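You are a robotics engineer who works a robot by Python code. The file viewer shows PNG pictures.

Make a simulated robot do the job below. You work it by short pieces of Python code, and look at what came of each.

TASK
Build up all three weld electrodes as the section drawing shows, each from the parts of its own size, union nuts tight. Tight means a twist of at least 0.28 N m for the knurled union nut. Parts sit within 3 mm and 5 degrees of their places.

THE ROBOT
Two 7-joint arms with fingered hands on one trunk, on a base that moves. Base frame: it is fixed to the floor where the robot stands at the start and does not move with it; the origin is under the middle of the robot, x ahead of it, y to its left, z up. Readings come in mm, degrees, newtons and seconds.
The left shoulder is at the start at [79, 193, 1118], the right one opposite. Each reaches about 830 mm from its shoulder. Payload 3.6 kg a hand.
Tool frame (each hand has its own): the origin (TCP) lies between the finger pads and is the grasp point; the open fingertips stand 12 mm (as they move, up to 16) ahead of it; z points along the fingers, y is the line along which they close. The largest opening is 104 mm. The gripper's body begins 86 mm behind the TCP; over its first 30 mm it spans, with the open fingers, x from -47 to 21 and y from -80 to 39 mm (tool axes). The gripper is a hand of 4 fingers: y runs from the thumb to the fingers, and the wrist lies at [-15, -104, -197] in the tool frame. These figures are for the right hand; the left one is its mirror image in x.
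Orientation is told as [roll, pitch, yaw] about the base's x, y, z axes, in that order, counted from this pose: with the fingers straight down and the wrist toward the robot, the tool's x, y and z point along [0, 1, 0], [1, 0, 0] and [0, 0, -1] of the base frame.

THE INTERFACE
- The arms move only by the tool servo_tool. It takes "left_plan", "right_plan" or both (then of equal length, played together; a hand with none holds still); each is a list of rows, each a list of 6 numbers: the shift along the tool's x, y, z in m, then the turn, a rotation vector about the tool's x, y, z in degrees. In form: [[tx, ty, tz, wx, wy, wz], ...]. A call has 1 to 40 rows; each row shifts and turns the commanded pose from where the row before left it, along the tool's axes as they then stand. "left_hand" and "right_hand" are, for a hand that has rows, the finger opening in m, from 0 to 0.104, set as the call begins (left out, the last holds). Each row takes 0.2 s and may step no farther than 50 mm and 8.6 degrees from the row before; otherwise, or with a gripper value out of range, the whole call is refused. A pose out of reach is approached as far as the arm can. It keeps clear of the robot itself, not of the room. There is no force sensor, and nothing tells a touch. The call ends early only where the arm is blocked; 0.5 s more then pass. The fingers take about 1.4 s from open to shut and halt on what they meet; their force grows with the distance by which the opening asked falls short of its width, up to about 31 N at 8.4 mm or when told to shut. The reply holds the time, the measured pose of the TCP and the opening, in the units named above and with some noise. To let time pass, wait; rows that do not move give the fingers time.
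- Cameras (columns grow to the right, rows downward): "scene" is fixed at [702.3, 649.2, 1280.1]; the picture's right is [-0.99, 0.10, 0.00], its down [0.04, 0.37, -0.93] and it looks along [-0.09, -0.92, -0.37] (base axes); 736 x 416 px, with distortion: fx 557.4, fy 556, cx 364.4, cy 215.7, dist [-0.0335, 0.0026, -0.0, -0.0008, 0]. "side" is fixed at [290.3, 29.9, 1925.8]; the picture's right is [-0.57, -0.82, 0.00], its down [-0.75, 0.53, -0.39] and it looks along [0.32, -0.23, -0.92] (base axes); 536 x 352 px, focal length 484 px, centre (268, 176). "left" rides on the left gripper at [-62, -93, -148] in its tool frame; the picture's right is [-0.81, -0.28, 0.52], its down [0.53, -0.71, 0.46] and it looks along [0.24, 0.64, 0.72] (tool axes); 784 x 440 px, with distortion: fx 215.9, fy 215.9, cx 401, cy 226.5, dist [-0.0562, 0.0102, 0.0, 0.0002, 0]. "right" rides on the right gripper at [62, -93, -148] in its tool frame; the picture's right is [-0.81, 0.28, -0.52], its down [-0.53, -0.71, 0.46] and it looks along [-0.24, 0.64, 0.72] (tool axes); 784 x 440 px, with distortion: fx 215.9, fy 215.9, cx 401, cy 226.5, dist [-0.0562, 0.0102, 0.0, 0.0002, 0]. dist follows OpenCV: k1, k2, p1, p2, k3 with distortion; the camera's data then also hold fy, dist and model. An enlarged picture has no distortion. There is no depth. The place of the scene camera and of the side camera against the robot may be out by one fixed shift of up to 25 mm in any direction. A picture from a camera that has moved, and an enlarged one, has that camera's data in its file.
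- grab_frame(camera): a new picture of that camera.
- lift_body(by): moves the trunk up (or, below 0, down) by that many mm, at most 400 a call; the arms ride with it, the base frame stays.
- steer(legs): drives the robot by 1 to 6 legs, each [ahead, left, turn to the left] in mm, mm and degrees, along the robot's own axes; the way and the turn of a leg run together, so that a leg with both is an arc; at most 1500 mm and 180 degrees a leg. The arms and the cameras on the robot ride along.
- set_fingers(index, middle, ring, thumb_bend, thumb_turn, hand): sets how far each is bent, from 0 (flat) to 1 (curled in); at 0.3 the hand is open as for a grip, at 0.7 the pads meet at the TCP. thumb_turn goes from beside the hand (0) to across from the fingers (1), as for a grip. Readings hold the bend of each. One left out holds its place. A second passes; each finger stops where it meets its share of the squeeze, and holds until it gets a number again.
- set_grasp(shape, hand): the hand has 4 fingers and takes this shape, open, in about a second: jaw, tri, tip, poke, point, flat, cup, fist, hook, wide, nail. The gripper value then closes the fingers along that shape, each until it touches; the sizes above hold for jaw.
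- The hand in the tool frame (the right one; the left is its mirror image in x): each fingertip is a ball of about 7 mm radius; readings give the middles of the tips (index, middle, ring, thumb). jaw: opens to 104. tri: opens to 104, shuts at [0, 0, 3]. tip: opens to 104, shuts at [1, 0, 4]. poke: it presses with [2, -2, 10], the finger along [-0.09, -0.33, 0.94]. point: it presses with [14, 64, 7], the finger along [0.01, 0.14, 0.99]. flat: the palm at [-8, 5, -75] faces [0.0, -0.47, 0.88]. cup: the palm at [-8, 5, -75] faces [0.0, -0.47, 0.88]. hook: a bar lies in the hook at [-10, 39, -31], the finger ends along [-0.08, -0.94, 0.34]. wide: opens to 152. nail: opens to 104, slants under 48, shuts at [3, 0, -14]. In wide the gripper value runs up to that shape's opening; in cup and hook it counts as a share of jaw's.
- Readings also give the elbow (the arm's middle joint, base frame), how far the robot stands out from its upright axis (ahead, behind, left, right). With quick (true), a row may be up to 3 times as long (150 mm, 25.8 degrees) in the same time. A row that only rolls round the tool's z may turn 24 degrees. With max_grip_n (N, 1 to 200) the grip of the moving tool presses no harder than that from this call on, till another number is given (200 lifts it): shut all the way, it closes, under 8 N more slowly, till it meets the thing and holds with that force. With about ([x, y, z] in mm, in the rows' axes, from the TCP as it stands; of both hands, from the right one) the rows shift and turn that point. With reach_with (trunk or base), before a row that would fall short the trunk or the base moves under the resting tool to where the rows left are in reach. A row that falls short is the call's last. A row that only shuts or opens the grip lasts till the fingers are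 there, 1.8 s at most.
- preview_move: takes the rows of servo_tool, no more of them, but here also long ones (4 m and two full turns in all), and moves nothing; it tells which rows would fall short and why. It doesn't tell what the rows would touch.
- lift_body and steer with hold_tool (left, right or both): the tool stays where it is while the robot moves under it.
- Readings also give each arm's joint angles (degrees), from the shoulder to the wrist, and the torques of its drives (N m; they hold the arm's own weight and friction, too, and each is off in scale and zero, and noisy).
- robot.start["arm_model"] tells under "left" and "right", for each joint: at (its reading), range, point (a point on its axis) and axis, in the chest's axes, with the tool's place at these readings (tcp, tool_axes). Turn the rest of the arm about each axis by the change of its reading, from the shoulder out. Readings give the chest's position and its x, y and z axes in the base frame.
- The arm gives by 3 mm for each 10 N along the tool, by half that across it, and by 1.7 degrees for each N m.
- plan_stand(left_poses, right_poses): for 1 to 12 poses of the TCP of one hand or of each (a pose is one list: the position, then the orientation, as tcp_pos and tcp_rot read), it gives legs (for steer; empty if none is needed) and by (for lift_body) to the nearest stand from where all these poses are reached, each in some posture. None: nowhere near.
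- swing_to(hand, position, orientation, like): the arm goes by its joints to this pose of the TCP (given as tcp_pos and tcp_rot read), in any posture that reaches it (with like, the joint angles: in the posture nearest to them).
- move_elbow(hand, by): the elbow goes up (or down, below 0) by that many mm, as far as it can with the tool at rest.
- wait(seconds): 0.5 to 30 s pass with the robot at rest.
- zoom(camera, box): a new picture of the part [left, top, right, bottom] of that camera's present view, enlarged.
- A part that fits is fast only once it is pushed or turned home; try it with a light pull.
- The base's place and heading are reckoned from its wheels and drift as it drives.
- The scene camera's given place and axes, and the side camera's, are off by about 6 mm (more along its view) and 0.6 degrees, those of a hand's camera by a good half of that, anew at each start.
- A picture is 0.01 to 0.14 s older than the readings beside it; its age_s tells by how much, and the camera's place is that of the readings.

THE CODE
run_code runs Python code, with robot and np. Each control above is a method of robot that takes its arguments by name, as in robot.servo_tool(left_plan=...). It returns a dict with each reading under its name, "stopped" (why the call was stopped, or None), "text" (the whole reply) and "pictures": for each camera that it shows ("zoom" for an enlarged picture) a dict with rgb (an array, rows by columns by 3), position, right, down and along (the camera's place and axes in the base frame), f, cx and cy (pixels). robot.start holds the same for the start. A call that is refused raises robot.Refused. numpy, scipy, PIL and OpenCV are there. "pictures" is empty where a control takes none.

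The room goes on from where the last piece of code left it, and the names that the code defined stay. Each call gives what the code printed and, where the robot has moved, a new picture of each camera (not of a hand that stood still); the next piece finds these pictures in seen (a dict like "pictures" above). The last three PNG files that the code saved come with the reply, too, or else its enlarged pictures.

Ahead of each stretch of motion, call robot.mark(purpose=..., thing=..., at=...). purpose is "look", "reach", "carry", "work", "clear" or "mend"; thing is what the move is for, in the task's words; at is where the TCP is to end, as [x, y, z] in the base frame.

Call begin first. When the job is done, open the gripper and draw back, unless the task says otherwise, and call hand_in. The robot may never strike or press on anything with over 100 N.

Request:
begin()

```text
The code runs in /workdir/runs/start0.
time: 0.0
left_tcp_pos: [480.6, -61.0, 1124.7]
left_tcp_rot: [0.0, -0.1, 0.1]
left_finger_gap: 103.8
left_shape: jaw
left_bend: [0.3, 0.3, 0.3, 0.3, 0.97]
left_fingertips: [[-5.6, 58.3, 3.7], [10.7, 59.3, 4.2], [28.2, 59.9, 0.2], [0.3, -58.2, 2.1]]
left_joint angles: [132.0, 8.0, -62.6, 99.6, 65.3, -115.2, 79.5]
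left_joint torques: [14.72, 0.39, 5.59, -1.13, -0.55, 0.19, 0.03]
left_elbow: [386.7, 210.1, 1186.3]
right_tcp_pos: [341.3, -446.3, 1062.0]
right_tcp_rot: [0.0, 0.0, -0.1]
right_finger_gap: 103.5
right_shape: jaw
right_bend: [0.3, 0.3, 0.3, 0.3, 0.97]
right_fingertips: [[6.2, 57.9, 2.8], [-11.5, 58.9, 4.1], [-28.2, 58.7, 0.7], [-0.1, -59.3, 1.6]]
right_joint angles: [19.1, 68.0, 64.6, 122.1, 84.5, -108.2, 12.5]
right_joint torques: [3.53, 12.93, 4.55, 0.4, -0.13, 0.73, -0.03]
right_elbow: [73.4, -491.8, 1024.3]
trunk travel left (down, up): [-350.0, 186.0]
robot x, y, heading: [1.5, 2.3, 0.3]
stands out: [557.0, 273.0, 272.0, 560.0]
chest position: [62.4, -0.0, 1127.4]
chest axes: [[0.8515, 0.0, -0.5243], [0.0, 1.0, 0.0], [0.5243, 0.0, 0.8515]]
at 0 s; pictures: scene, right, left, side
```

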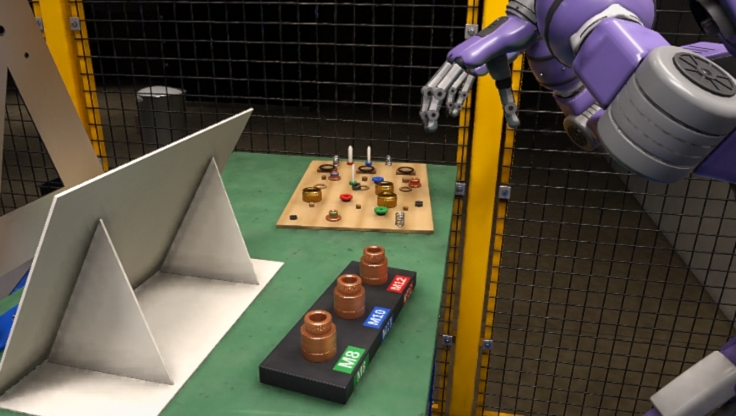

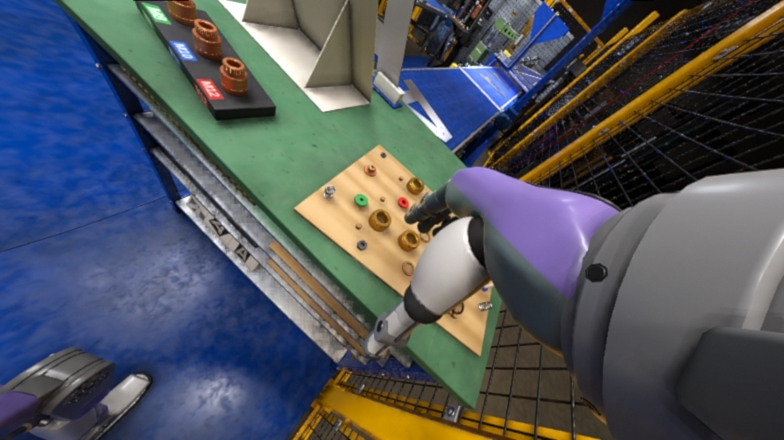

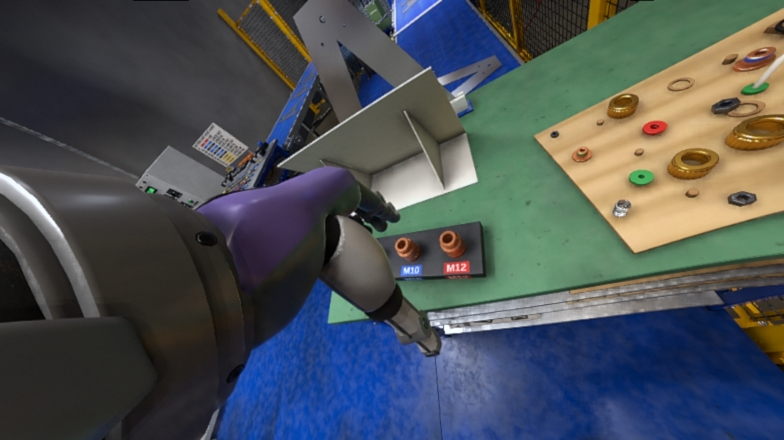

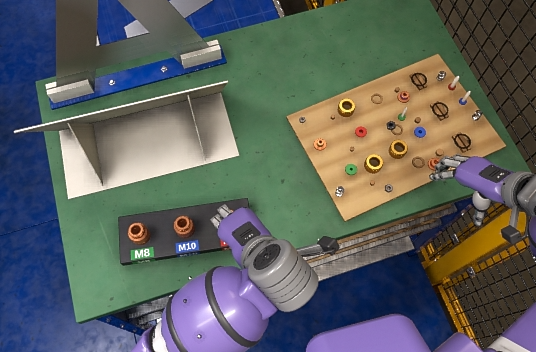

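```python
import numpy as np, cv2, json
from PIL import Image
print(robot.start.keys())
print(robot.start['arm_model'])
for k,v in robot.start['pictures'].items():
    print(k,{a:(b if a!='rgb' else b.shape) for a,b in v.items()})
z=robot.zoom(camera='side',box=[280,45,520,225]); Image.fromarray(z['pictures']['zoom']['rgb']).save('a.png')
print({a:(b if a!='rgb' else b.shape) for a,b in z['pictures']['zoom'].items()})
z=robot.zoom(camera='scene',box=[270,135,440,235]); Image.fromarray(z['pictures']['zoom']['rgb']).save('b.png')
z=robot.zoom(camera='side',box=[0,60,280,280]); Image.fromarray(z['pictures']['zoom']['rgb']).save('c.png')
```

```text
dict_keys(['stopped', 'text', 'time', 'left_tcp_pos', 'left_tcp_rot', 'left_finger_gap', 'left_shape', 'left_bend', 'left_fingertips', 'left_joint angles', 'left_joint torques', 'left_elbow', 'right_tcp_pos', 'right_tcp_rot', 'right_finger_gap', 'right_shape', 'right_bend', 'right_fingertips', 'right_joint angles', 'right_joint torques', 'right_elbow', 'trunk travel left (down, up)', 'robot x, y, heading', 'stands out', 'chest position', 'chest axes', 'pictures', 'arm_model'])
{'left': {'at': [132.01, 7.96, -62.59, 99.55, 65.29, -115.17, 79.51], 'range': [[-66.0, 170.0], [-23.0, 147.0], [-147.0, 147.0], [2.0, 144.0], [-164.0, 164.0], [-115.0, 115.0], [-172.0, 172.0]], 'point': [[20.0, 124.6, 0.0], [20.0, 192.6, 0.0], [88.9, 205.6, 62.0], [243.3, 210.2, 219.2], [232.4, 127.9, 268.7], [166.6, -46.4, 329.1], [217.9, -46.4, 309.1]], 'axis': [[0.0, -1.0, 0.0], [-0.6693, 0.0, 0.743], [-0.7359, -0.1385, -0.6628], [0.6415, -0.456, -0.6169], [0.3359, 0.89, -0.3085], [-0.3584, -0.1821, -0.9156], [-0.9312, 0.0, 0.3645]], 'slides': [False, False, False, False, False, False, False], 'tcp': [359.0, -61.4, 215.9], 'tool_axes': [[-0.0001, 1.0,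 -0.0001], [0.8515, 0.0001, 0.5243], [0.5243, 0.0, -0.8515]]}, 'right': {'at': [19.08, 67.96, 64.56, 122.06, 84.49, -108.22, 12.46], 'range': [[-66.0, 170.0], [-23.0, 147.0], [-147.0, 147.0], [2.0, 144.0], [-164.0, 164.0], [-115.0, 115.0], [-172.0, 172.0]], 'point': [[20.0, -124.6, 0.0], [20.0, -192.6, 0.0], [31.5, -279.4, -33.2], [62.1, -491.7, -83.5], [71.6, -501.0, 12.2], [80.8, -460.9, 203.7], [132.0, -460.8, 183.6]], 'axis': [[0.0, -1.0, 0.0], [-0.9451, 0.0, -0.3268], [0.1227, -0.9269, -0.3547], [-0.9836, -0.1612, 0.0812], [0.0471, 0.2048, 0.9777], [0.0791, -0.9764, 0.2007], [0.9311, 0.0004, -0.3647]], 'slides': [False, False, False, False, False, False, False], 'tcp': [273.1, -445.8, 90.5], 'tool_axes': [[-0.0004, 1.0, 0.0002], [0.8516, 0.0002, 0.5241], [0.5241, 0.0004, -0.8516]]}}
scene {'position': array([ 702.3,  649.2, 1280.1]), 'right': array([-0.9948,  0.1019,  0.    ]), 'down': array([ 0.038 ,  0.3706, -0.928 ]), 'along': array([-0.0946, -0.9232, -0.3725]), 'f': 557.4, 'cx': 364.4, 'cy': 215.7, 'fy': 556.0, 'dist': array([-0.0335,  0.0026, -0.    , -0.0008,  0.    ]), 'model': 'radial', 'age_s': 0.121, 'rgb': (416, 736, 3)}
right {'position': array([ 250.3, -383.6, 1209.3]), 'right': array([ 0.2749, -0.8105,  0.5173]), 'down': array([-0.713 , -0.5327, -0.4559]), 'along': array([ 0.645 , -0.2435, -0.7243]), 'f': 215.9, 'cx': 401.0, 'cy': 226.5, 'fy': 215.9, 'dist': array([-0.0562,  0.0102,  0.    ,  0.0002,  0.    ]), 'model': 'radial', 'age_s': 0.101, 'rgb': (440, 784, 3)}
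left {'position': array([ 387.8, -122.4, 1270.6]), 'right': array([-0.2741, -0.8114, -0.5162]), 'down': array([-0.7128,  0.5317, -0.4573]), 'along': array([ 0.6455,  0.2426, -0.7242]), 'f': 215.9, 'cx': 401.0, 'cy': 226.5, 'fy': 215.9, 'dist': array([-0.0562,  0.0102,  0.    ,  0.0002,  0.    ]), 'model': 'radial', 'age_s': 0.108, 'rgb': (440, 784, 3)}
side {'position': array([ 290.3,   29.9, 1925.8]), 'right': array([-0.5747, -0.8183,  0.    ]), 'down': array([-0.7525,  0.5285, -0.393 ]), 'along': array([ 0.3216, -0.2258, -0.9196]), 'f': 483.6, 'cx': 268.0, 'cy': 176.0, 'age_s': 0.093, 'rgb': (352, 536, 3)}
{'position': array([ 290.3,   29.9, 1925.8]), 'right': array([-0.5747, -0.8183,  0.    ]), 'down': array([-0.7525,  0.5285, -0.393 ]), 'along': array([ 0.3216, -0.2258, -0.9196]), 'f': 945.6, 'cx': 11.9, 'cy': 256.2, 'age_s': 0.093, 'rgb': (352, 536, 3)}
at 0 s; pictures: a.png, b.png, c.png
```

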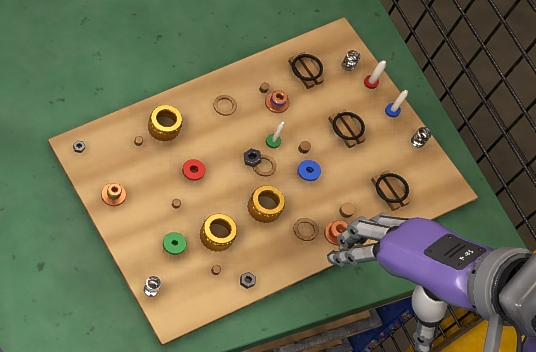

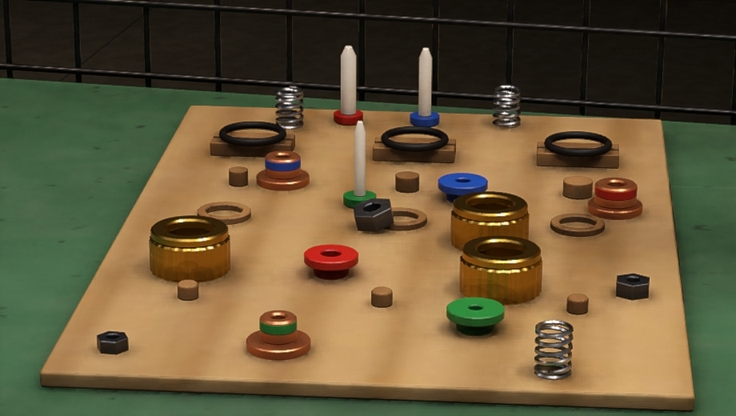

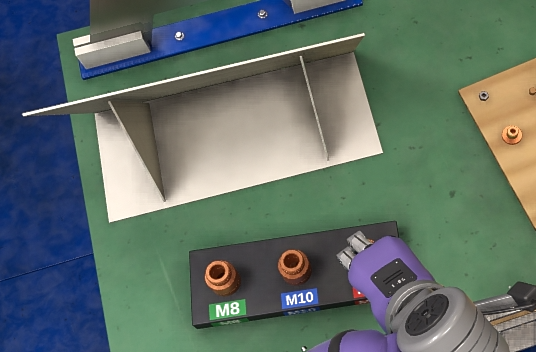

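```python
def ray(p,u,v):
    if 'dist' in p and p['dist'] is not None and np.any(p['dist']):
        K=np.array([[p['f'],0,p['cx']],[0,p.get('fy',p['f']),p['cy']],[0,0,1.]])
        x,y=cv2.undistortPointsIter(np.array([[[u,v]]],float),K,np.array(p['dist'],float),None,None,(3,100,1e-9))[0,0]
    else:
        x=(u-p['cx'])/p['f']; y=(v-p['cy'])/p.get('fy',p['f'])
    d=x*p['right']+y*p['down']+p['along']
    return np.array(p['position'],float),d/np.linalg.norm(d)
def proj(p,X):
    X=np.array(X,float)-p['position']
    x=X@p['right']/(X@p['along']); y=X@p['down']/(X@p['along'])
    if 'dist' in p and p['dist'] is not None and np.any(p['dist']):
        k1,k2,p1,p2,k3=p['dist']; r2=x*x+y*y; s=1+k1*r2+k2*r2*r2+k3*r2**3
        x,y=x*s+2*p1*x*y+p2*(r2+2*x*x), y*s+p1*(r2+2*y*y)+2*p2*x*y
    return np.array([p['cx']+p['f']*x,p['cy']+p.get('fy',p['f'])*y]).T
def tri(*obs):
    A=np.zeros((3,3));b=np.zeros(3);rs=[]
    for p,u,v in obs:
        o,d=ray(p,u,v);M=np.eye(3)-np.outer(d,d);A+=M;b+=M@o;rs.append((o,M))
    X=np.linalg.solve(A,b)
    return X.round(1),[round(float(np.linalg.norm(M@(X-o))),1) for o,M in rs]
def onz(p,u,v,z):
    o,d=ray(p,u,v);return (o+d*(z-o[2])/d[2]).round(1)
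def zoom(cam,box,name=None,scale=1):
    z=robot.zoom(camera=cam,box=[int(b) for b in box])['pictures']['zoom']
    if name:
        im=Image.fromarray(z['rgb'])
        if scale!=1: im=im.resize((int(im.width*scale),int(im.height*scale)),Image.LANCZOS)
        im.save(name)
    return z
S=robot.start['pictures']
sc,sd,L0,R0=S['scene'],S['side'],S['left'],S['right']
print('tray corner far-left',tri((sc,277,225),(sd,288,116)),tri((L0,535,135),(R0,380,146)))
print('tray corner near-left',tri((sc,434,230),(sd,345,219)),tri((L0,634,252),(R0,295,209)))
print('M12 top',tri((L0,449,237),(R0,233,64)),tri((L0,449,237),(R0,233,64),(sc,374,250)))
print('M10 top',tri((L0,403,244),(R0,205,26)),tri((sd,183,223),(sc,349,280)))
print('M8 top',tri((sd,137,230),(sc,317,317)))
print('board top right',tri((sc,252,109),(sd,227,82)),tri((sc,252,109),(sd,227,82),(L0,430,68)))
print('board top left',tri((sc,57,181),(sd,14,131)),tri((sc,57,181),(sd,14,131),(L0,279,165)))
print('base near right',tri((sc,283,262),(sd,239,155)),tri((L0,478,181),(R0,323,111)))
zoom('scene',[0,90,300,416],'a.png')
zoom('left',[250,0,530,220],'b.png')
zoom('right',[200,0,480,160],'c.png')
```

```text
tray corner far-left (array([ 770.3, -369.3,  856.6]), [0.3, 0.3]) (array([ 758. , -363.2,  864.5]), [1.0, 1.0])
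tray corner near-left (array([ 471.1, -315.4,  856.6]), [2.1, 2.1]) (array([ 460.7, -308. ,  858.8]), [0.1, 0.1])
M12 top (array([598.9, -86.8, 934.5]), [3.2, 3.2]) (array([607.9, -83.9, 927.8]), [3.7, 6.3, 5.3])
M10 top (array([6.411e+02, 7.000e-01, 9.345e+02]), [3.1, 3.1]) (array([655.6,  -2.2, 925.9]), [0.5, 0.5])
M8 top (array([699.3,  86.6, 926.8]), [1.2, 1.2])
board top right (array([ 787.3, -219.5, 1114.2]), [0.2, 0.2]) (array([ 787.2, -218.2, 1114.3]), [0.2, 1.2, 1.2])
board top left (array([ 918.6,  170.1, 1129. ]), [2.0, 2.0]) (array([ 919.7,  169.3, 1123.6]), [6.2, 1.3, 6.6])
base near right (array([ 752.4, -207.2,  855. ]), [0.9, 0.9]) (array([ 736.4, -203.2,  863.6]), [1.0, 1.0])
at 0 s; pictures: a.png, b.png, c.png
```

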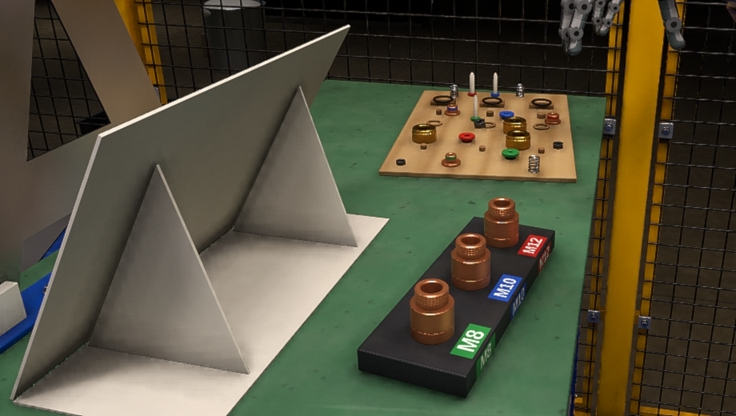

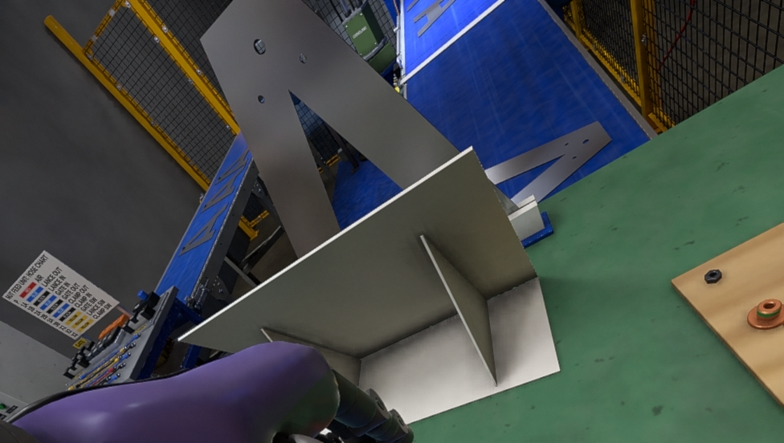

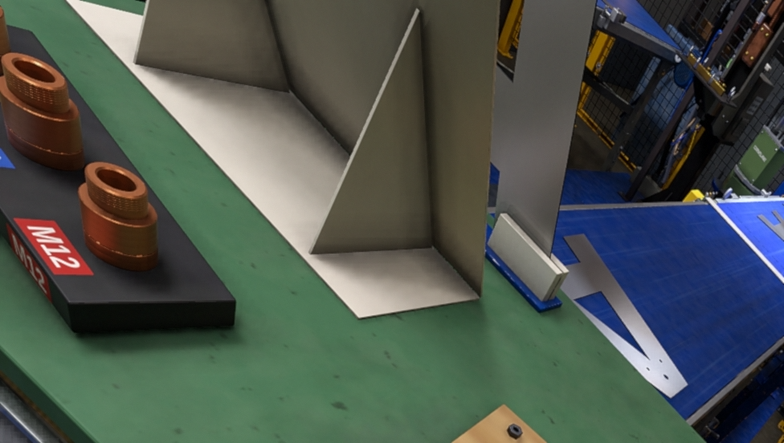

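```python
zt=853
print('table corners side',onz(sd,77,322,zt),onz(sd,36,81,zt),onz(sd,412,0,zt),onz(sd,300,256,zt),onz(sd,440,207,zt))
print('table edge right cam',onz(R0,476,408,zt),onz(R0,300,252,zt),onz(R0,100,45,zt))
print('table edge scene',onz(sc,449,167,zt),onz(sc,430,410,zt),onz(sc,250,152,zt))
print('tray',[onz(sd,*p,858) for p in [(288,116),(345,219),(506,145),(439,54)]])
print('blue base',[onz(sd,*p,zt) for p in [(51,109),(228,66),(45,84)]])
print('stand base',[onz(sd,*p,zt) for p in [(69,199),(240,155),(222,88),(58,130)]])
print('block',[onz(sd,*p,880) for p in [(118,217),(121,262),(248,198)]])
print('A top', [onz(L0,*p,1300) for p in [(293,17),(345,0)]])
print('post', onz(R0,330,385,0),onz(sd,430,270,0), onz(sc,467,410,600))
for n,c in (('a.png','side'),('b.png','right')):
    Image.fromarray(S[c]['rgb']).resize((S[c]['rgb'].shape[1]*2,S[c]['rgb'].shape[0]*2),Image.LANCZOS).save(n)
print(robot.plan_stand(right_poses=[[700,86,960,0,0,0],[605,-85,960,0,0,0],[700,-700,870,0,0,0],[480,-350,870,0,0,0],[760,-400,870,0,0,0]]))
```

```text
table corners side [622.4 295.4 853. ] [1239.2  110.1  853. ] [ 876.5 -884.4  853. ] [ 463.6 -179.9  853. ] [ 368.6 -518.5  853. ]
table edge right cam [ 295.5 -765.7  853. ] [ 399.7 -356.8  853. ] [537.4  95.3 853. ]
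table edge scene [ 336.8 -730.2  853. ] [580.6 171.5 853. ] [ 871.6 -934.9  853. ]
tray [array([ 770. , -368.9,  858. ]), array([ 472.8, -315.9,  858. ]), array([ 394.2, -760.9,  858. ]), array([ 691.4, -814.1,  858. ])]
blue base [array([1138.1,  114.4,  853. ]), array([ 988.5, -329.8,  853. ]), array([1217. ,   94.7,  853. ])]
stand base [array([887.5, 185.5, 853. ]), array([ 751. , -209.5,  853. ]), array([ 939.5, -278.9,  853. ]), array([1071.9,  126.3,  853. ])]
block [array([768.9, 109.8, 880. ]), array([673.4, 153.5, 880. ]), array([ 637.4, -157.4,  880. ])]
A top [array([2571.1,   58.2, 1300. ]), array([-214.9,  -72.5, 1300. ])]
post [ 259.4 -744.7   -0. ] [ 257.1 -738.1    0. ] [ 443.8 -104.4  600. ]
{'stopped': None, 'text': 'legs: None\nby: None', 'legs': None, 'by': None, 'pictures': {}}
at 0 s; pictures: scene, side, a.png, b.png
```

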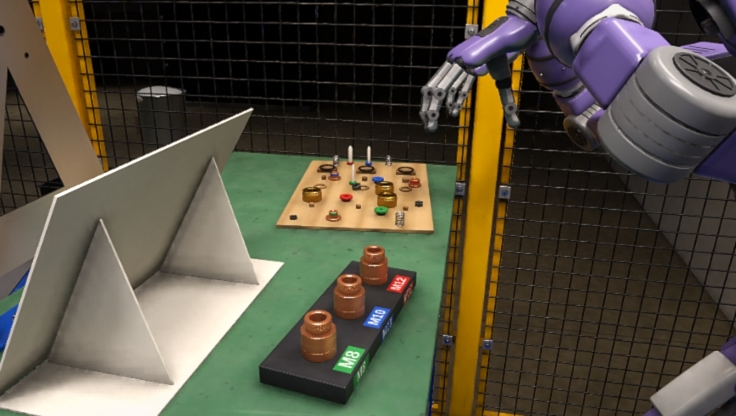

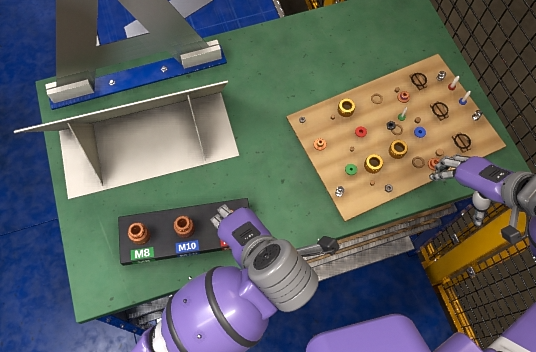

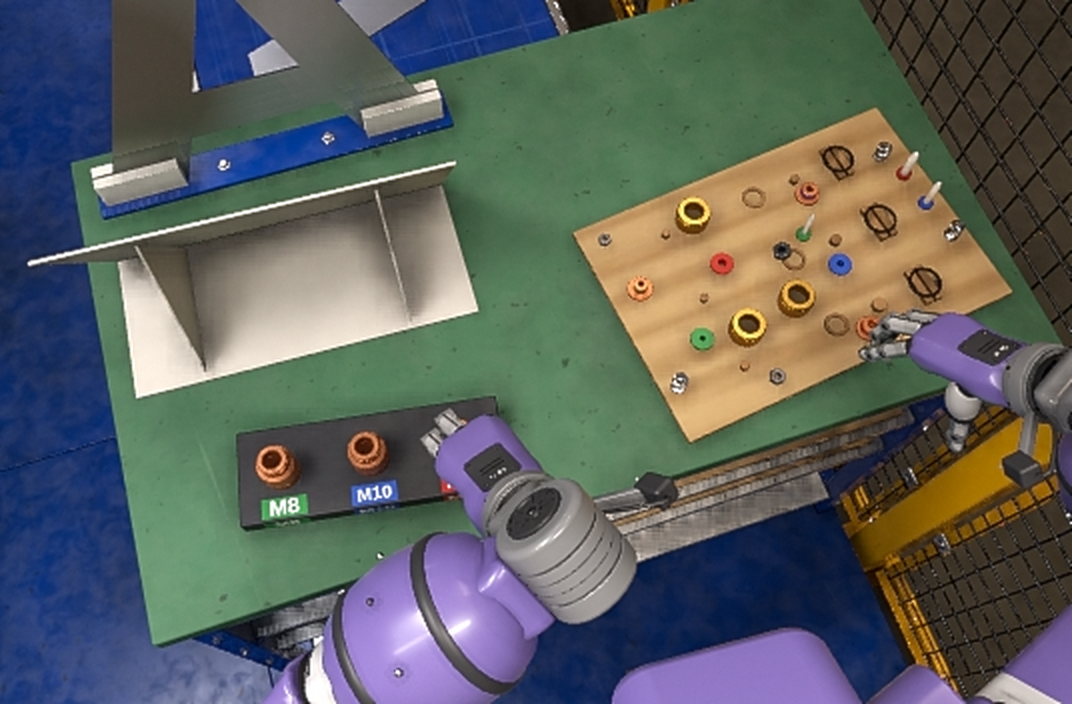

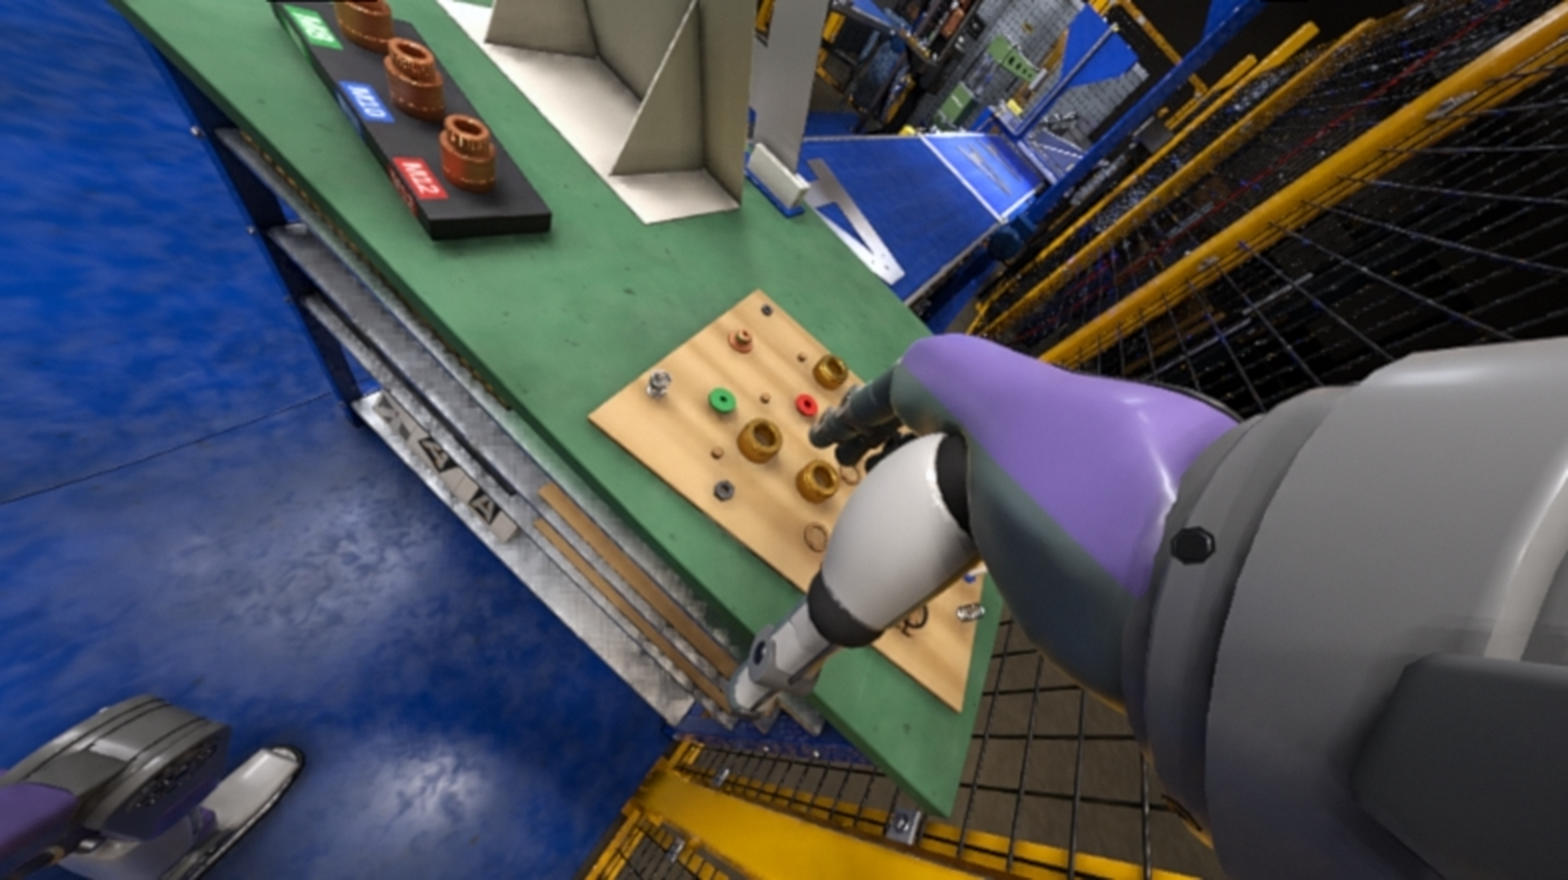

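```python
from scipy.spatial.transform import Rotation as Rot
from scipy.optimize import least_squares
AM=robot.start['arm_model']
R00=np.array([[0,1,0],[1,0,0],[0,0,-1.]]).T
def rpy2R(rpy): return Rot.from_euler('xyz',rpy,degrees=True).as_matrix()@R00
def R2rpy(R): return Rot.from_matrix(R@R00.T).as_euler('xyz',degrees=True)
def rodr(a,t):
    K=np.array([[0,-a[2],a[1]],[a[2],0,-a[0]],[-a[1],a[0],0]]);return np.eye(3)+np.sin(t)*K+(1-np.cos(t))*K@K
MOD={}
for h in AM:
    m=AM[h];ax=np.array(m['axis']);ax/=np.linalg.norm(ax,axis=1)[:,None]
    U,_,Vt=np.linalg.svd(np.array(m['tool_axes']).T)
    MOD[h]=dict(at=np.array(m['at']),pt=np.array(m['point']),ax=ax,tcp=np.array(m['tcp']),R=U@Vt,rng=np.array(m['range']))
def fk(h,q,chest=None,jac=False):
    m=MOD[h];R=np.eye(3);t=np.zeros(3);pts=[];axs=[]
    for i in range(7):
        pts.append(R@m['pt'][i]+t);axs.append(R@m['ax'][i])
        Ri=rodr(m['ax'][i],np.radians(q[i]-m['at'][i]));ti=m['pt'][i]-Ri@m['pt'][i]
        t=R@ti+t;R=R@Ri
    p=R@m['tcp']+t;Rt=R@m['R'];pts=np.array(pts);axs=np.array(axs)
    if chest is not None:
        cp,cR=chest;p=cR@p+cp;Rt=cR@Rt;pts=pts@cR.T+cp;axs=axs@cR.T
    if jac: return p,Rt,pts,axs
    return p,Rt,pts
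def chest_of(r): return np.array(r['chest position']),np.array(r['chest axes']).T
def ik(h,p,R,chest,q0,marg=3,it=60):
    m=MOD[h];q=np.array(q0,float);lo=m['rng'][:,0]+marg;hi=m['rng'][:,1]-marg;q=np.clip(q,lo,hi)
    mid=(lo+hi)/2;half=(hi-lo)/2
    for k in range(it):
        pp,RR,pts,axs=fk(h,q,chest,True)
        e=np.r_[(p-pp)/300,Rot.from_matrix(R@RR.T).as_rotvec()]
        J=np.vstack([np.cross(axs,pp-pts).T/300,axs.T])
        w=np.ones(7)
        for _ in range(2):
            Jw=J*w;Ji=(w[:,None])*Jw.T@np.linalg.inv(Jw@Jw.T+1e-3*np.eye(6))
            g=-((q-mid)/half)**5*0.15*(k<it-12)*w
            dq=Ji@e+(np.eye(7)-Ji@J)@g
            blk=((q<=lo+1e-6)&(dq<0))|((q>=hi-1e-6)&(dq>0))
            if not blk.any():break
            w[blk]=0
        n=np.abs(dq).max()
        if n>0.3:dq*=0.3/n
        q=np.clip(q+np.degrees(dq),lo,hi)
    pp,RR,pts=fk(h,q,chest)
    return q,np.linalg.norm(p-pp),np.degrees(Rot.from_matrix(R@RR.T).magnitude()),pts
C0=chest_of(robot.start)
for h in ('left','right'):
    p,R,pts=fk(h,robot.start[h+'_joint angles'],C0);print(p,R2rpy(R),pts.round())
def chest_at(x,y,hd,dz=0,pitch=31.6,dx=0):
    Rz=Rot.from_euler('z',hd,degrees=True).as_matrix()
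    return Rz@np.array([62.4+dx,0,1127.4+dz])+[x,y,0],Rz@Rot.from_euler('y',pitch,degrees=True).as_matrix()
for ps in ([[700,86,960,0,0,20],[605,-85,960,0,0,0]],[[640,-750,870,0,0,-40],[480,-350,870,0,0,0],[700,-420,870,0,0,0]],[[700,86,960,0,0,30],[600,-760,870,0,0,-45]],[[900,-350,1200,0,0,60]]):
    print(robot.plan_stand(right_poses=ps)['text'])
qr=robot.start['right_joint angles']
for st in [(200,-60,-16,0),(200,-60,-16,100),(220,-30,-16,50)]:
    ch=chest_at(*st)
    print(st)
    for P in [(700,86,960),(655,0,960),(605,-85,960),(510,-350,870),(720,-420,870),(450,-750,870),(620,-770,870)]:
        ok=[]
        for yaw in range(-100,121,10):
            q,e,a,_=ik('right',np.array(P,float),rpy2R([0,0,yaw]),ch,qr,it=40)
            if e<1 and a<.5: ok.append(yaw)
        print(P,ok)
```

```text
[ 481.24131221  -61.0562823  1122.87553947] [0.04355663 0.00294995 0.01023384] [[  79.  125. 1117.]
 [  79.  193. 1117.]
 [ 171.  206. 1134.]
 [ 384.  210. 1186.]
 [ 401.  128. 1234.]
 [ 377.  -46. 1320.]
 [ 410.  -46. 1276.]]
[ 342.46529743 -445.66181326 1061.768706  ] [-0.0187122  -0.0682202   0.00867556] [[  79. -125. 1117.]
 [  79. -193. 1117.]
 [  72. -279. 1083.]
 [  72. -492. 1024.]
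 [ 130. -501. 1101.]
 [ 238. -461. 1259.]
 [ 271. -461. 1215.]]
legs: [[150.0, 0.0, 0.0]]
by: 0.0
legs: [[75.0, -300.0, 0.0]]
by: 0.0
legs: [[225.0, -75.0, 0.0]]
by: 0.0
legs: [[225.0, -75.0, 0.0], [0.0, 0.0, 30.0]]
by: 100.0
(200, -60, -16, 0)
(700, 86, 960) []
(655, 0, 960) []
(605, -85, 960) []
(510, -350, 870) [-80, 30, 40, 50, 60, 70, 80, 90, 100, 110, 120]
(720, -420, 870) [-70, -60, -50, -40, -30, -20, -10, 0, 10, 20, 30, 40, 50, 60, 70, 80]
(450, -750, 870) [-100, -90, -80, -70, -60, -50, -40, -30, -20, -10, 0, 10, 20, 30, 40, 50]
(620, -770, 870) [-100, -90, -80, -70, -60, -50, -40, -30, -20, -10, 0]
(200, -60, -16, 100)
(700, 86, 960) []
(655, 0, 960) []
(605, -85, 960) []
(510, -350, 870) [-80, -70, -60, -50, 0, 10, 20, 30, 40, 50, 60, 70, 80, 90, 100, 110, 120]
(720, -420, 870) [-50, -40, -30, -20, -10, 0, 10, 20, 30, 40, 50, 60, 70, 80, 90]
(450, -750, 870) [-100, -90, -80, -70, -60, -50, -40, -30, -20, -10, 0, 10, 20, 30, 40]
(620, -770, 870) [-100, -90, -80, -70, -60, -50, -40, -30, -20, -10]
(220, -30, -16, 50)
(700, 86, 960) []
(655, 0, 960) []
(605, -85, 960) []
(510, -350, 870) [-90, 20, 30, 40, 50, 60, 70, 80, 90, 100, 110, 120]
(720, -420, 870) [-80, -70, -60, -50, -40, -30, -20, -10, 0, 10, 20, 30, 40, 50, 60, 70, 80]
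(450, -750, 870) [-100, -90, -80, -70, -60, -50, -40, -30, -20, -10, 0, 10, 20, 30]
(620, -770, 870) [-100, -90, -80, -70, -60, -50, -40, -30, -20, -10]
at 0 s; pictures: scene, side
```

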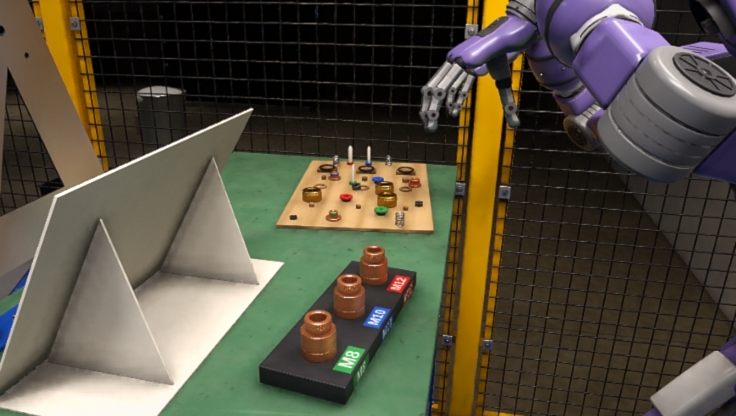

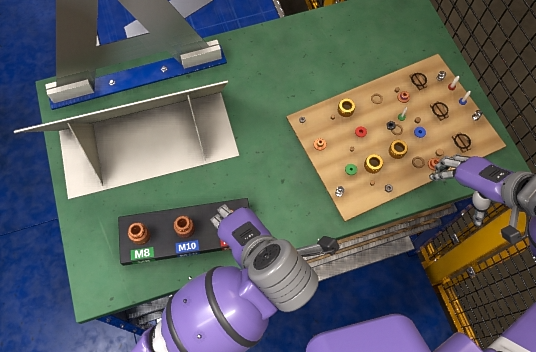

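```python
import time
def rodrN(a,t):
    K=np.array([[0,-a[2],a[1]],[a[2],0,-a[0]],[-a[1],a[0],0]]);return np.eye(3)+np.sin(t)[:,None,None]*K+(1-np.cos(t))[:,None,None]*(K@K)
def fkN(h,Q):
    m=MOD[h];N=len(Q);R=np.tile(np.eye(3),(N,1,1));t=np.zeros((N,3));pts=[];axs=[]
    for i in range(7):
        pts.append(R@m['pt'][i]+t);axs.append(R@m['ax'][i])
        Ri=rodrN(m['ax'][i],np.radians(Q[:,i]-m['at'][i]));ti=m['pt'][i]-Ri@m['pt'][i]
        t=np.einsum('nij,nj->ni',R,ti)+t;R=R@Ri
    return R@m['tcp']+t,R@m['R'],np.stack(pts,1),np.stack(axs,1)
rng=np.random.default_rng(0)
def ikN(h,P,RR,chest,Q0,marg=2,it=40):
    # P (N,3), RR (N,3,3) base frame
    cp,cR=chest;P=(P-cp)@cR;RR=cR.T@RR
    m=MOD[h];lo=m['rng'][:,0]+marg;hi=m['rng'][:,1]-marg;Q=np.clip(np.array(Q0,float),lo,hi)
    for k in range(it):
        p,R,pts,axs=fkN(h,Q)
        e=np.c_[(P-p)/300,Rot.from_matrix(RR@R.transpose(0,2,1)).as_rotvec()]
        J=np.concatenate([np.cross(axs,p[:,None]-pts)/300,axs],2).transpose(0,2,1)
        w=np.ones((len(Q),7))
        for _ in range(2):
            Jw=J*w[:,None,:]
            dq=np.einsum('nij,ni->nj',Jw,np.linalg.solve(Jw@Jw.transpose(0,2,1)+2e-3*np.eye(6),e[...,None])[...,0])
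            w[((Q<=lo+1e-6)&(dq<0))|((Q>=hi-1e-6)&(dq>0))]=0
        n=np.abs(dq).max(1,keepdims=True);dq*=np.minimum(1,0.4/np.maximum(n,1e-9))
        Q=np.clip(Q+np.degrees(dq),lo,hi)
    p,R,pts,axs=fkN(h,Q)
    ok=(np.linalg.norm(P-p,axis=1)<1)&(Rot.from_matrix(RR@R.transpose(0,2,1)).magnitude()<0.01)
    return Q,ok,pts@cR.T+cp
def sols(h,p,R,chest,n=40,branch=True):
    m=MOD[h];Q0=rng.uniform(m['rng'][:,0],m['rng'][:,1],(n,7))
    if branch:
        s=1 if h=='right' else -1
        Q0=np.c_[rng.uniform(0,140,n),rng.uniform(-20,80,n),s*rng.uniform(-20,100,n),rng.uniform(30,120,n),rng.uniform(20,150,n),rng.uniform(-110,-40,n),rng.uniform(-90,90,n)]
    Q,ok,pts=ikN(h,np.tile(p,(n,1)).astype(float),np.tile(R,(n,1,1)),chest,Q0)
    return Q[ok],pts[ok]
np.set_printoptions(suppress=True,linewidth=160,precision=1)
ch=chest_at(220,-60,-16,50)
t0=time.time()
for P in [(655,0,960),(600,-500,870)]:
  for yaw in (0,45,90):
    Q,pts=sols('right',np.array(P),rpy2R([0,0,yaw]),ch,60,False)
    print(P,yaw,len(Q))
    o=np.argsort(pts[:,3,2])
    for i in o[::max(1,len(o)//6)]: print('   ',Q[i].round(),pts[i,3].round())
print(time.time()-t0)
```

```text
(655, 0, 960) 0 14
    [  92.   -8.  -71.  109. -154.  113. -109.] [ 523. -272. 1026.]
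    [ 108.   -5.  -82.  109.   42. -103.   87.] [ 548. -299. 1101.]
    [ 117.   -4.  -89.  109. -131.   96.  -87.] [ 554. -304. 1143.]
    [ 129.   -4.  -97.  109. -123.   86.  -79.] [ 553. -301. 1201.]
    [ 137.   -6. -103.  109. -117.   78.  -75.] [ 546. -291. 1244.]
    [ 141.   -7. -106.  109.   65.  -74.  107.] [ 541. -284. 1262.]
    [ 156.  -13. -116.  109.   74.  -58.  114.] [ 513. -247. 1326.]
(655, 0, 960) 45 23
    [  63.  -21.  -40.  110.   15. -109.   -5.] [ 439. -189.  935.]
    [  63.  -20.  -40.  110.   16. -109.   -5.] [ 441. -193.  935.]
    [  72.  -11.  -47.  110.   28. -104.    8.] [ 469. -246.  951.]
    [  84.   -2.  -58.  110. -139.   94. -158.] [ 500. -303.  991.]
    [105.   7. -76. 110.  55. -77.  38.] [ 531. -357. 1082.]
    [112.   8. -83. 110.  59. -70.  42.] [ 537. -366. 1119.]
    [123.   8. -93. 110.  63. -60.  48.] [ 540. -369. 1173.]
    [ 164.   -9. -130.  110. -111.   15. -100.] [ 491. -265. 1359.]
(655, 0, 960) 90 19
    [  73.  -21.  -32.   93. -135.  113.  139.] [ 476. -204.  967.]
    [  90.   -2.  -55.   93. -107.   89.  154.] [ 517. -308. 1020.]
    [101.   4. -68.  93.  84. -76. -24.] [ 531. -342. 1068.]
    [114.   7. -83.  93. -83.  62. 156.] [ 540. -362. 1129.]
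    [ 136.    5. -109.   93.  -54.   39.  145.] [ 537. -349. 1238.]
    [ 163.  -14. -141.   93. -150.  -31.  -96.] [ 499. -242. 1346.]
    [ 166.  -18. -145.   93.   40.   34.   77.] [ 492. -222. 1352.]
(600, -500, 870) 0 43
    [  53.    2.   32.  116.   19. -109.  -39.] [ 366. -330.  886.]
    [  40.   31.   14.  116. -137.   91.  170.] [ 263. -445.  910.]
    [ 63.  79. -44. 116.  62. -48.  24.] [ 216. -574. 1111.]
    [ 125.   82. -114.  116. -118.   38. -149.] [ 229. -580. 1160.]
    [ 138.  -16.  128.  116.  -55.  -72. -127.] [ 548. -286. 1236.]
    [153.  -1. 145. 116. 119.  53.  39.] [ 509. -355. 1308.]
    [-11. 143. -10. 116. -43. -15. 170.] [ 370. -504. 1328.]
(600, -500, 870) 45 40
    [  54.   27.   17.   96. -121.  110.  122.] [ 327. -446.  924.]
    [ 51.  55.  -9.  96.  86. -81. -48.] [ 258. -535. 1005.]
    [ 111.  -15.   95.   96.  -55. -113. -140.] [ 549. -298. 1105.]
    [-34. 109.  40.  96. 133. -39. -65.] [ 277. -577. 1196.]
    [-25. 115.  25.  96. -34.  35. 106.] [ 293. -571. 1223.]
    [149.   8. 144.  96.  82.  66.  30.] [ 500. -401. 1288.]
    [ -18.  140.   -6.   96. -148.  -34. -124.] [ 379. -516. 1300.]
(600, -500, 870) 90 36
    [  70.   42.  -15.   75.   84. -113.  -91.] [ 349. -511. 1001.]
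    [ 85.  57. -52.  75. -73.  94.  87.] [ 330. -552. 1071.]
    [ -64.  119.   79.   75.  129.  -79. -101.] [ 339. -565. 1144.]
    [-58. 120.  70.  75. -46.  76.  77.] [ 343. -564. 1158.]
    [130.  -4. 123.  75.  78.  98.   9.] [ 542. -356. 1197.]
    [134.  -1. 130.  75.  71.  93.  10.] [ 536. -369. 1215.]
0.4520609378814697
at 0 s; pictures: none, as the robot has not moved
```

```python
def seeds(n): return np.c_[rng.uniform(20,130,n),rng.uniform(-10,80,n),rng.uniform(-100,30,n),rng.uniform(30,120,n),rng.uniform(20,130,n),rng.uniform(-110,-40,n),rng.uniform(-90,90,n)]
def yawrange(h,P,ch,yaws=np.arange(-120,151,10),n=8,marg=4):
    N=len(yaws);RR=np.repeat(np.array([rpy2R([0,0,y]) for y in yaws]),n,0)
    Q,ok,pts=ikN(h,np.tile(np.array(P,float),(N*n,1)),RR,ch,seeds(N*n),marg=marg,it=30)
    ok&=(Q[:,5]<0)&(Q[:,4]>-20)&(pts[:,3,2]>980)&(Q[:,3]>20)&(Q[:,2]<70)
    y=yaws[ok.reshape(N,n).any(1)]
    return (y.min(),y.max(),len(y)) if len(y) else None
PP=[(700,86,960),(700,86,1020),(655,0,960),(605,-85,960),(510,-350,870),(720,-420,870),(450,-750,870),(620,-770,870),(620,-770,1000)]
for st in [(200,-60,-16,0),(200,-60,-16,100),(220,-75,0,0),(240,-75,-16,50),(240,-75,-5,50),(240,-75,-5,0),(240,-75,-5,-50)]:
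    ch=chest_at(*st)
    print(st,[yawrange('right',P,ch) for P in PP])
```

```text
(200, -60, -16, 0) [(np.int64(10), np.int64(100), 10), (np.int64(10), np.int64(90), 9), (np.int64(-40), np.int64(150), 20), (np.int64(-100), np.int64(150), 26), (np.int64(40), np.int64(150), 12), (np.int64(-120), np.int64(100), 22), (np.int64(-120), np.int64(50), 18), (np.int64(-120), np.int64(0), 13), (np.int64(-120), np.int64(0), 13)]
(200, -60, -16, 100) [(np.int64(10), np.int64(100), 10), (np.int64(10), np.int64(100), 10), (np.int64(-40), np.int64(150), 20), (np.int64(-120), np.int64(150), 25), (np.int64(-120), np.int64(150), 20), (np.int64(-120), np.int64(90), 22), (np.int64(-120), np.int64(30), 16), (np.int64(-110), np.int64(-10), 11), (np.int64(-120), np.int64(0), 13)]
(220, -75, 0, 0) [(np.int64(-40), np.int64(150), 20), (np.int64(-40), np.int64(150), 20), (np.int64(-90), np.int64(150), 25), (np.int64(-120), np.int64(150), 23), (np.int64(70), np.int64(150), 9), (np.int64(-120), np.int64(150), 28), (np.int64(-120), np.int64(150), 22), (np.int64(-120), np.int64(20), 15), (np.int64(-120), np.int64(10), 14)]
(240, -75, -16, 50) [(np.int64(10), np.int64(110), 11), (np.int64(10), np.int64(110), 11), (np.int64(-30), np.int64(150), 19), (np.int64(-120), np.int64(150), 25), (np.int64(-120), np.int64(150), 14), (np.int64(-120), np.int64(150), 28), (np.int64(-120), np.int64(140), 20), (np.int64(-120), np.int64(10), 14), (np.int64(-120), np.int64(20), 15)]
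(240, -75, -5, 50) [(np.int64(-20), np.int64(140), 17), (np.int64(-20), np.int64(140), 17), (np.int64(-80), np.int64(150), 24), (np.int64(-120), np.int64(150), 22), (np.int64(-120), np.int64(150), 11), (np.int64(-120), np.int64(150), 28), (np.int64(-120), np.int64(150), 21), (np.int64(-120), np.int64(20), 15), (np.int64(-120), np.int64(20), 15)]
(240, -75, -5, 0) [(np.int64(-20), np.int64(140), 17), (np.int64(-20), np.int64(140), 17), (np.int64(-80), np.int64(150), 24), (np.int64(-120), np.int64(150), 22), (np.int64(70), np.int64(150), 9), (np.int64(-120), np.int64(150), 28), (np.int64(-120), np.int64(140), 22), (np.int64(-120), np.int64(20), 15), (np.int64(-120), np.int64(20), 15)]
(240, -75, -5, -50) [(np.int64(-20), np.int64(140), 17), (np.int64(-20), np.int64(130), 16), (np.int64(-90), np.int64(150), 25), (np.int64(-110), np.int64(150), 24), (np.int64(80), np.int64(150), 8), (np.int64(-120), np.int64(150), 26), (np.int64(-120), np.int64(150), 22), (np.int64(-120), np.int64(20), 15), (np.int64(-120), np.int64(10), 14)]
at 0 s; pictures: none, as the robot has not moved
```

```python
def mosaic(ims,name,cols=2):
    h=max(i.shape[0] for i in ims);w=max(i.shape[1] for i in ims);rows=(len(ims)+cols-1)//cols
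    M=np.zeros((h*rows,w*cols,3),np.uint8)
    for k,i in enumerate(ims): M[k//cols*h:k//cols*h+i.shape[0],k%cols*w:k%cols*w+i.shape[1]]=i
    Image.fromarray(M).save(name)
Zs=[zoom('scene',b) for b in ([295,138,375,183],[355,138,435,183],[285,180,365,225],[355,180,435,230])]
mosaic([z['rgb'] for z in Zs],'a.png')
Zd=[zoom('side',b) for b in ([290,90,390,155],[370,60,490,138],[320,140,420,205],[400,110,500,175])]
mosaic([z['rgb'] for z in Zd],'b.png')
Zb=[zoom('scene',b) for b in ([270,300,380,365],[310,240,420,322])]+[zoom('side',[115,200,205,259]),zoom('left',[380,215,480,272])]
mosaic([z['rgb'] for z in Zb],'c.png')
print('foot',onz(R0,152,378,20),'knee',ray(R0,112,370))
```

```text
foot [  85.4 -132.    20. ] knee (array([ 250.3, -383.6, 1209.3]), array([-0.1,  0.3, -0.9]))
at 0 s; pictures: a.png, b.png, c.png
```

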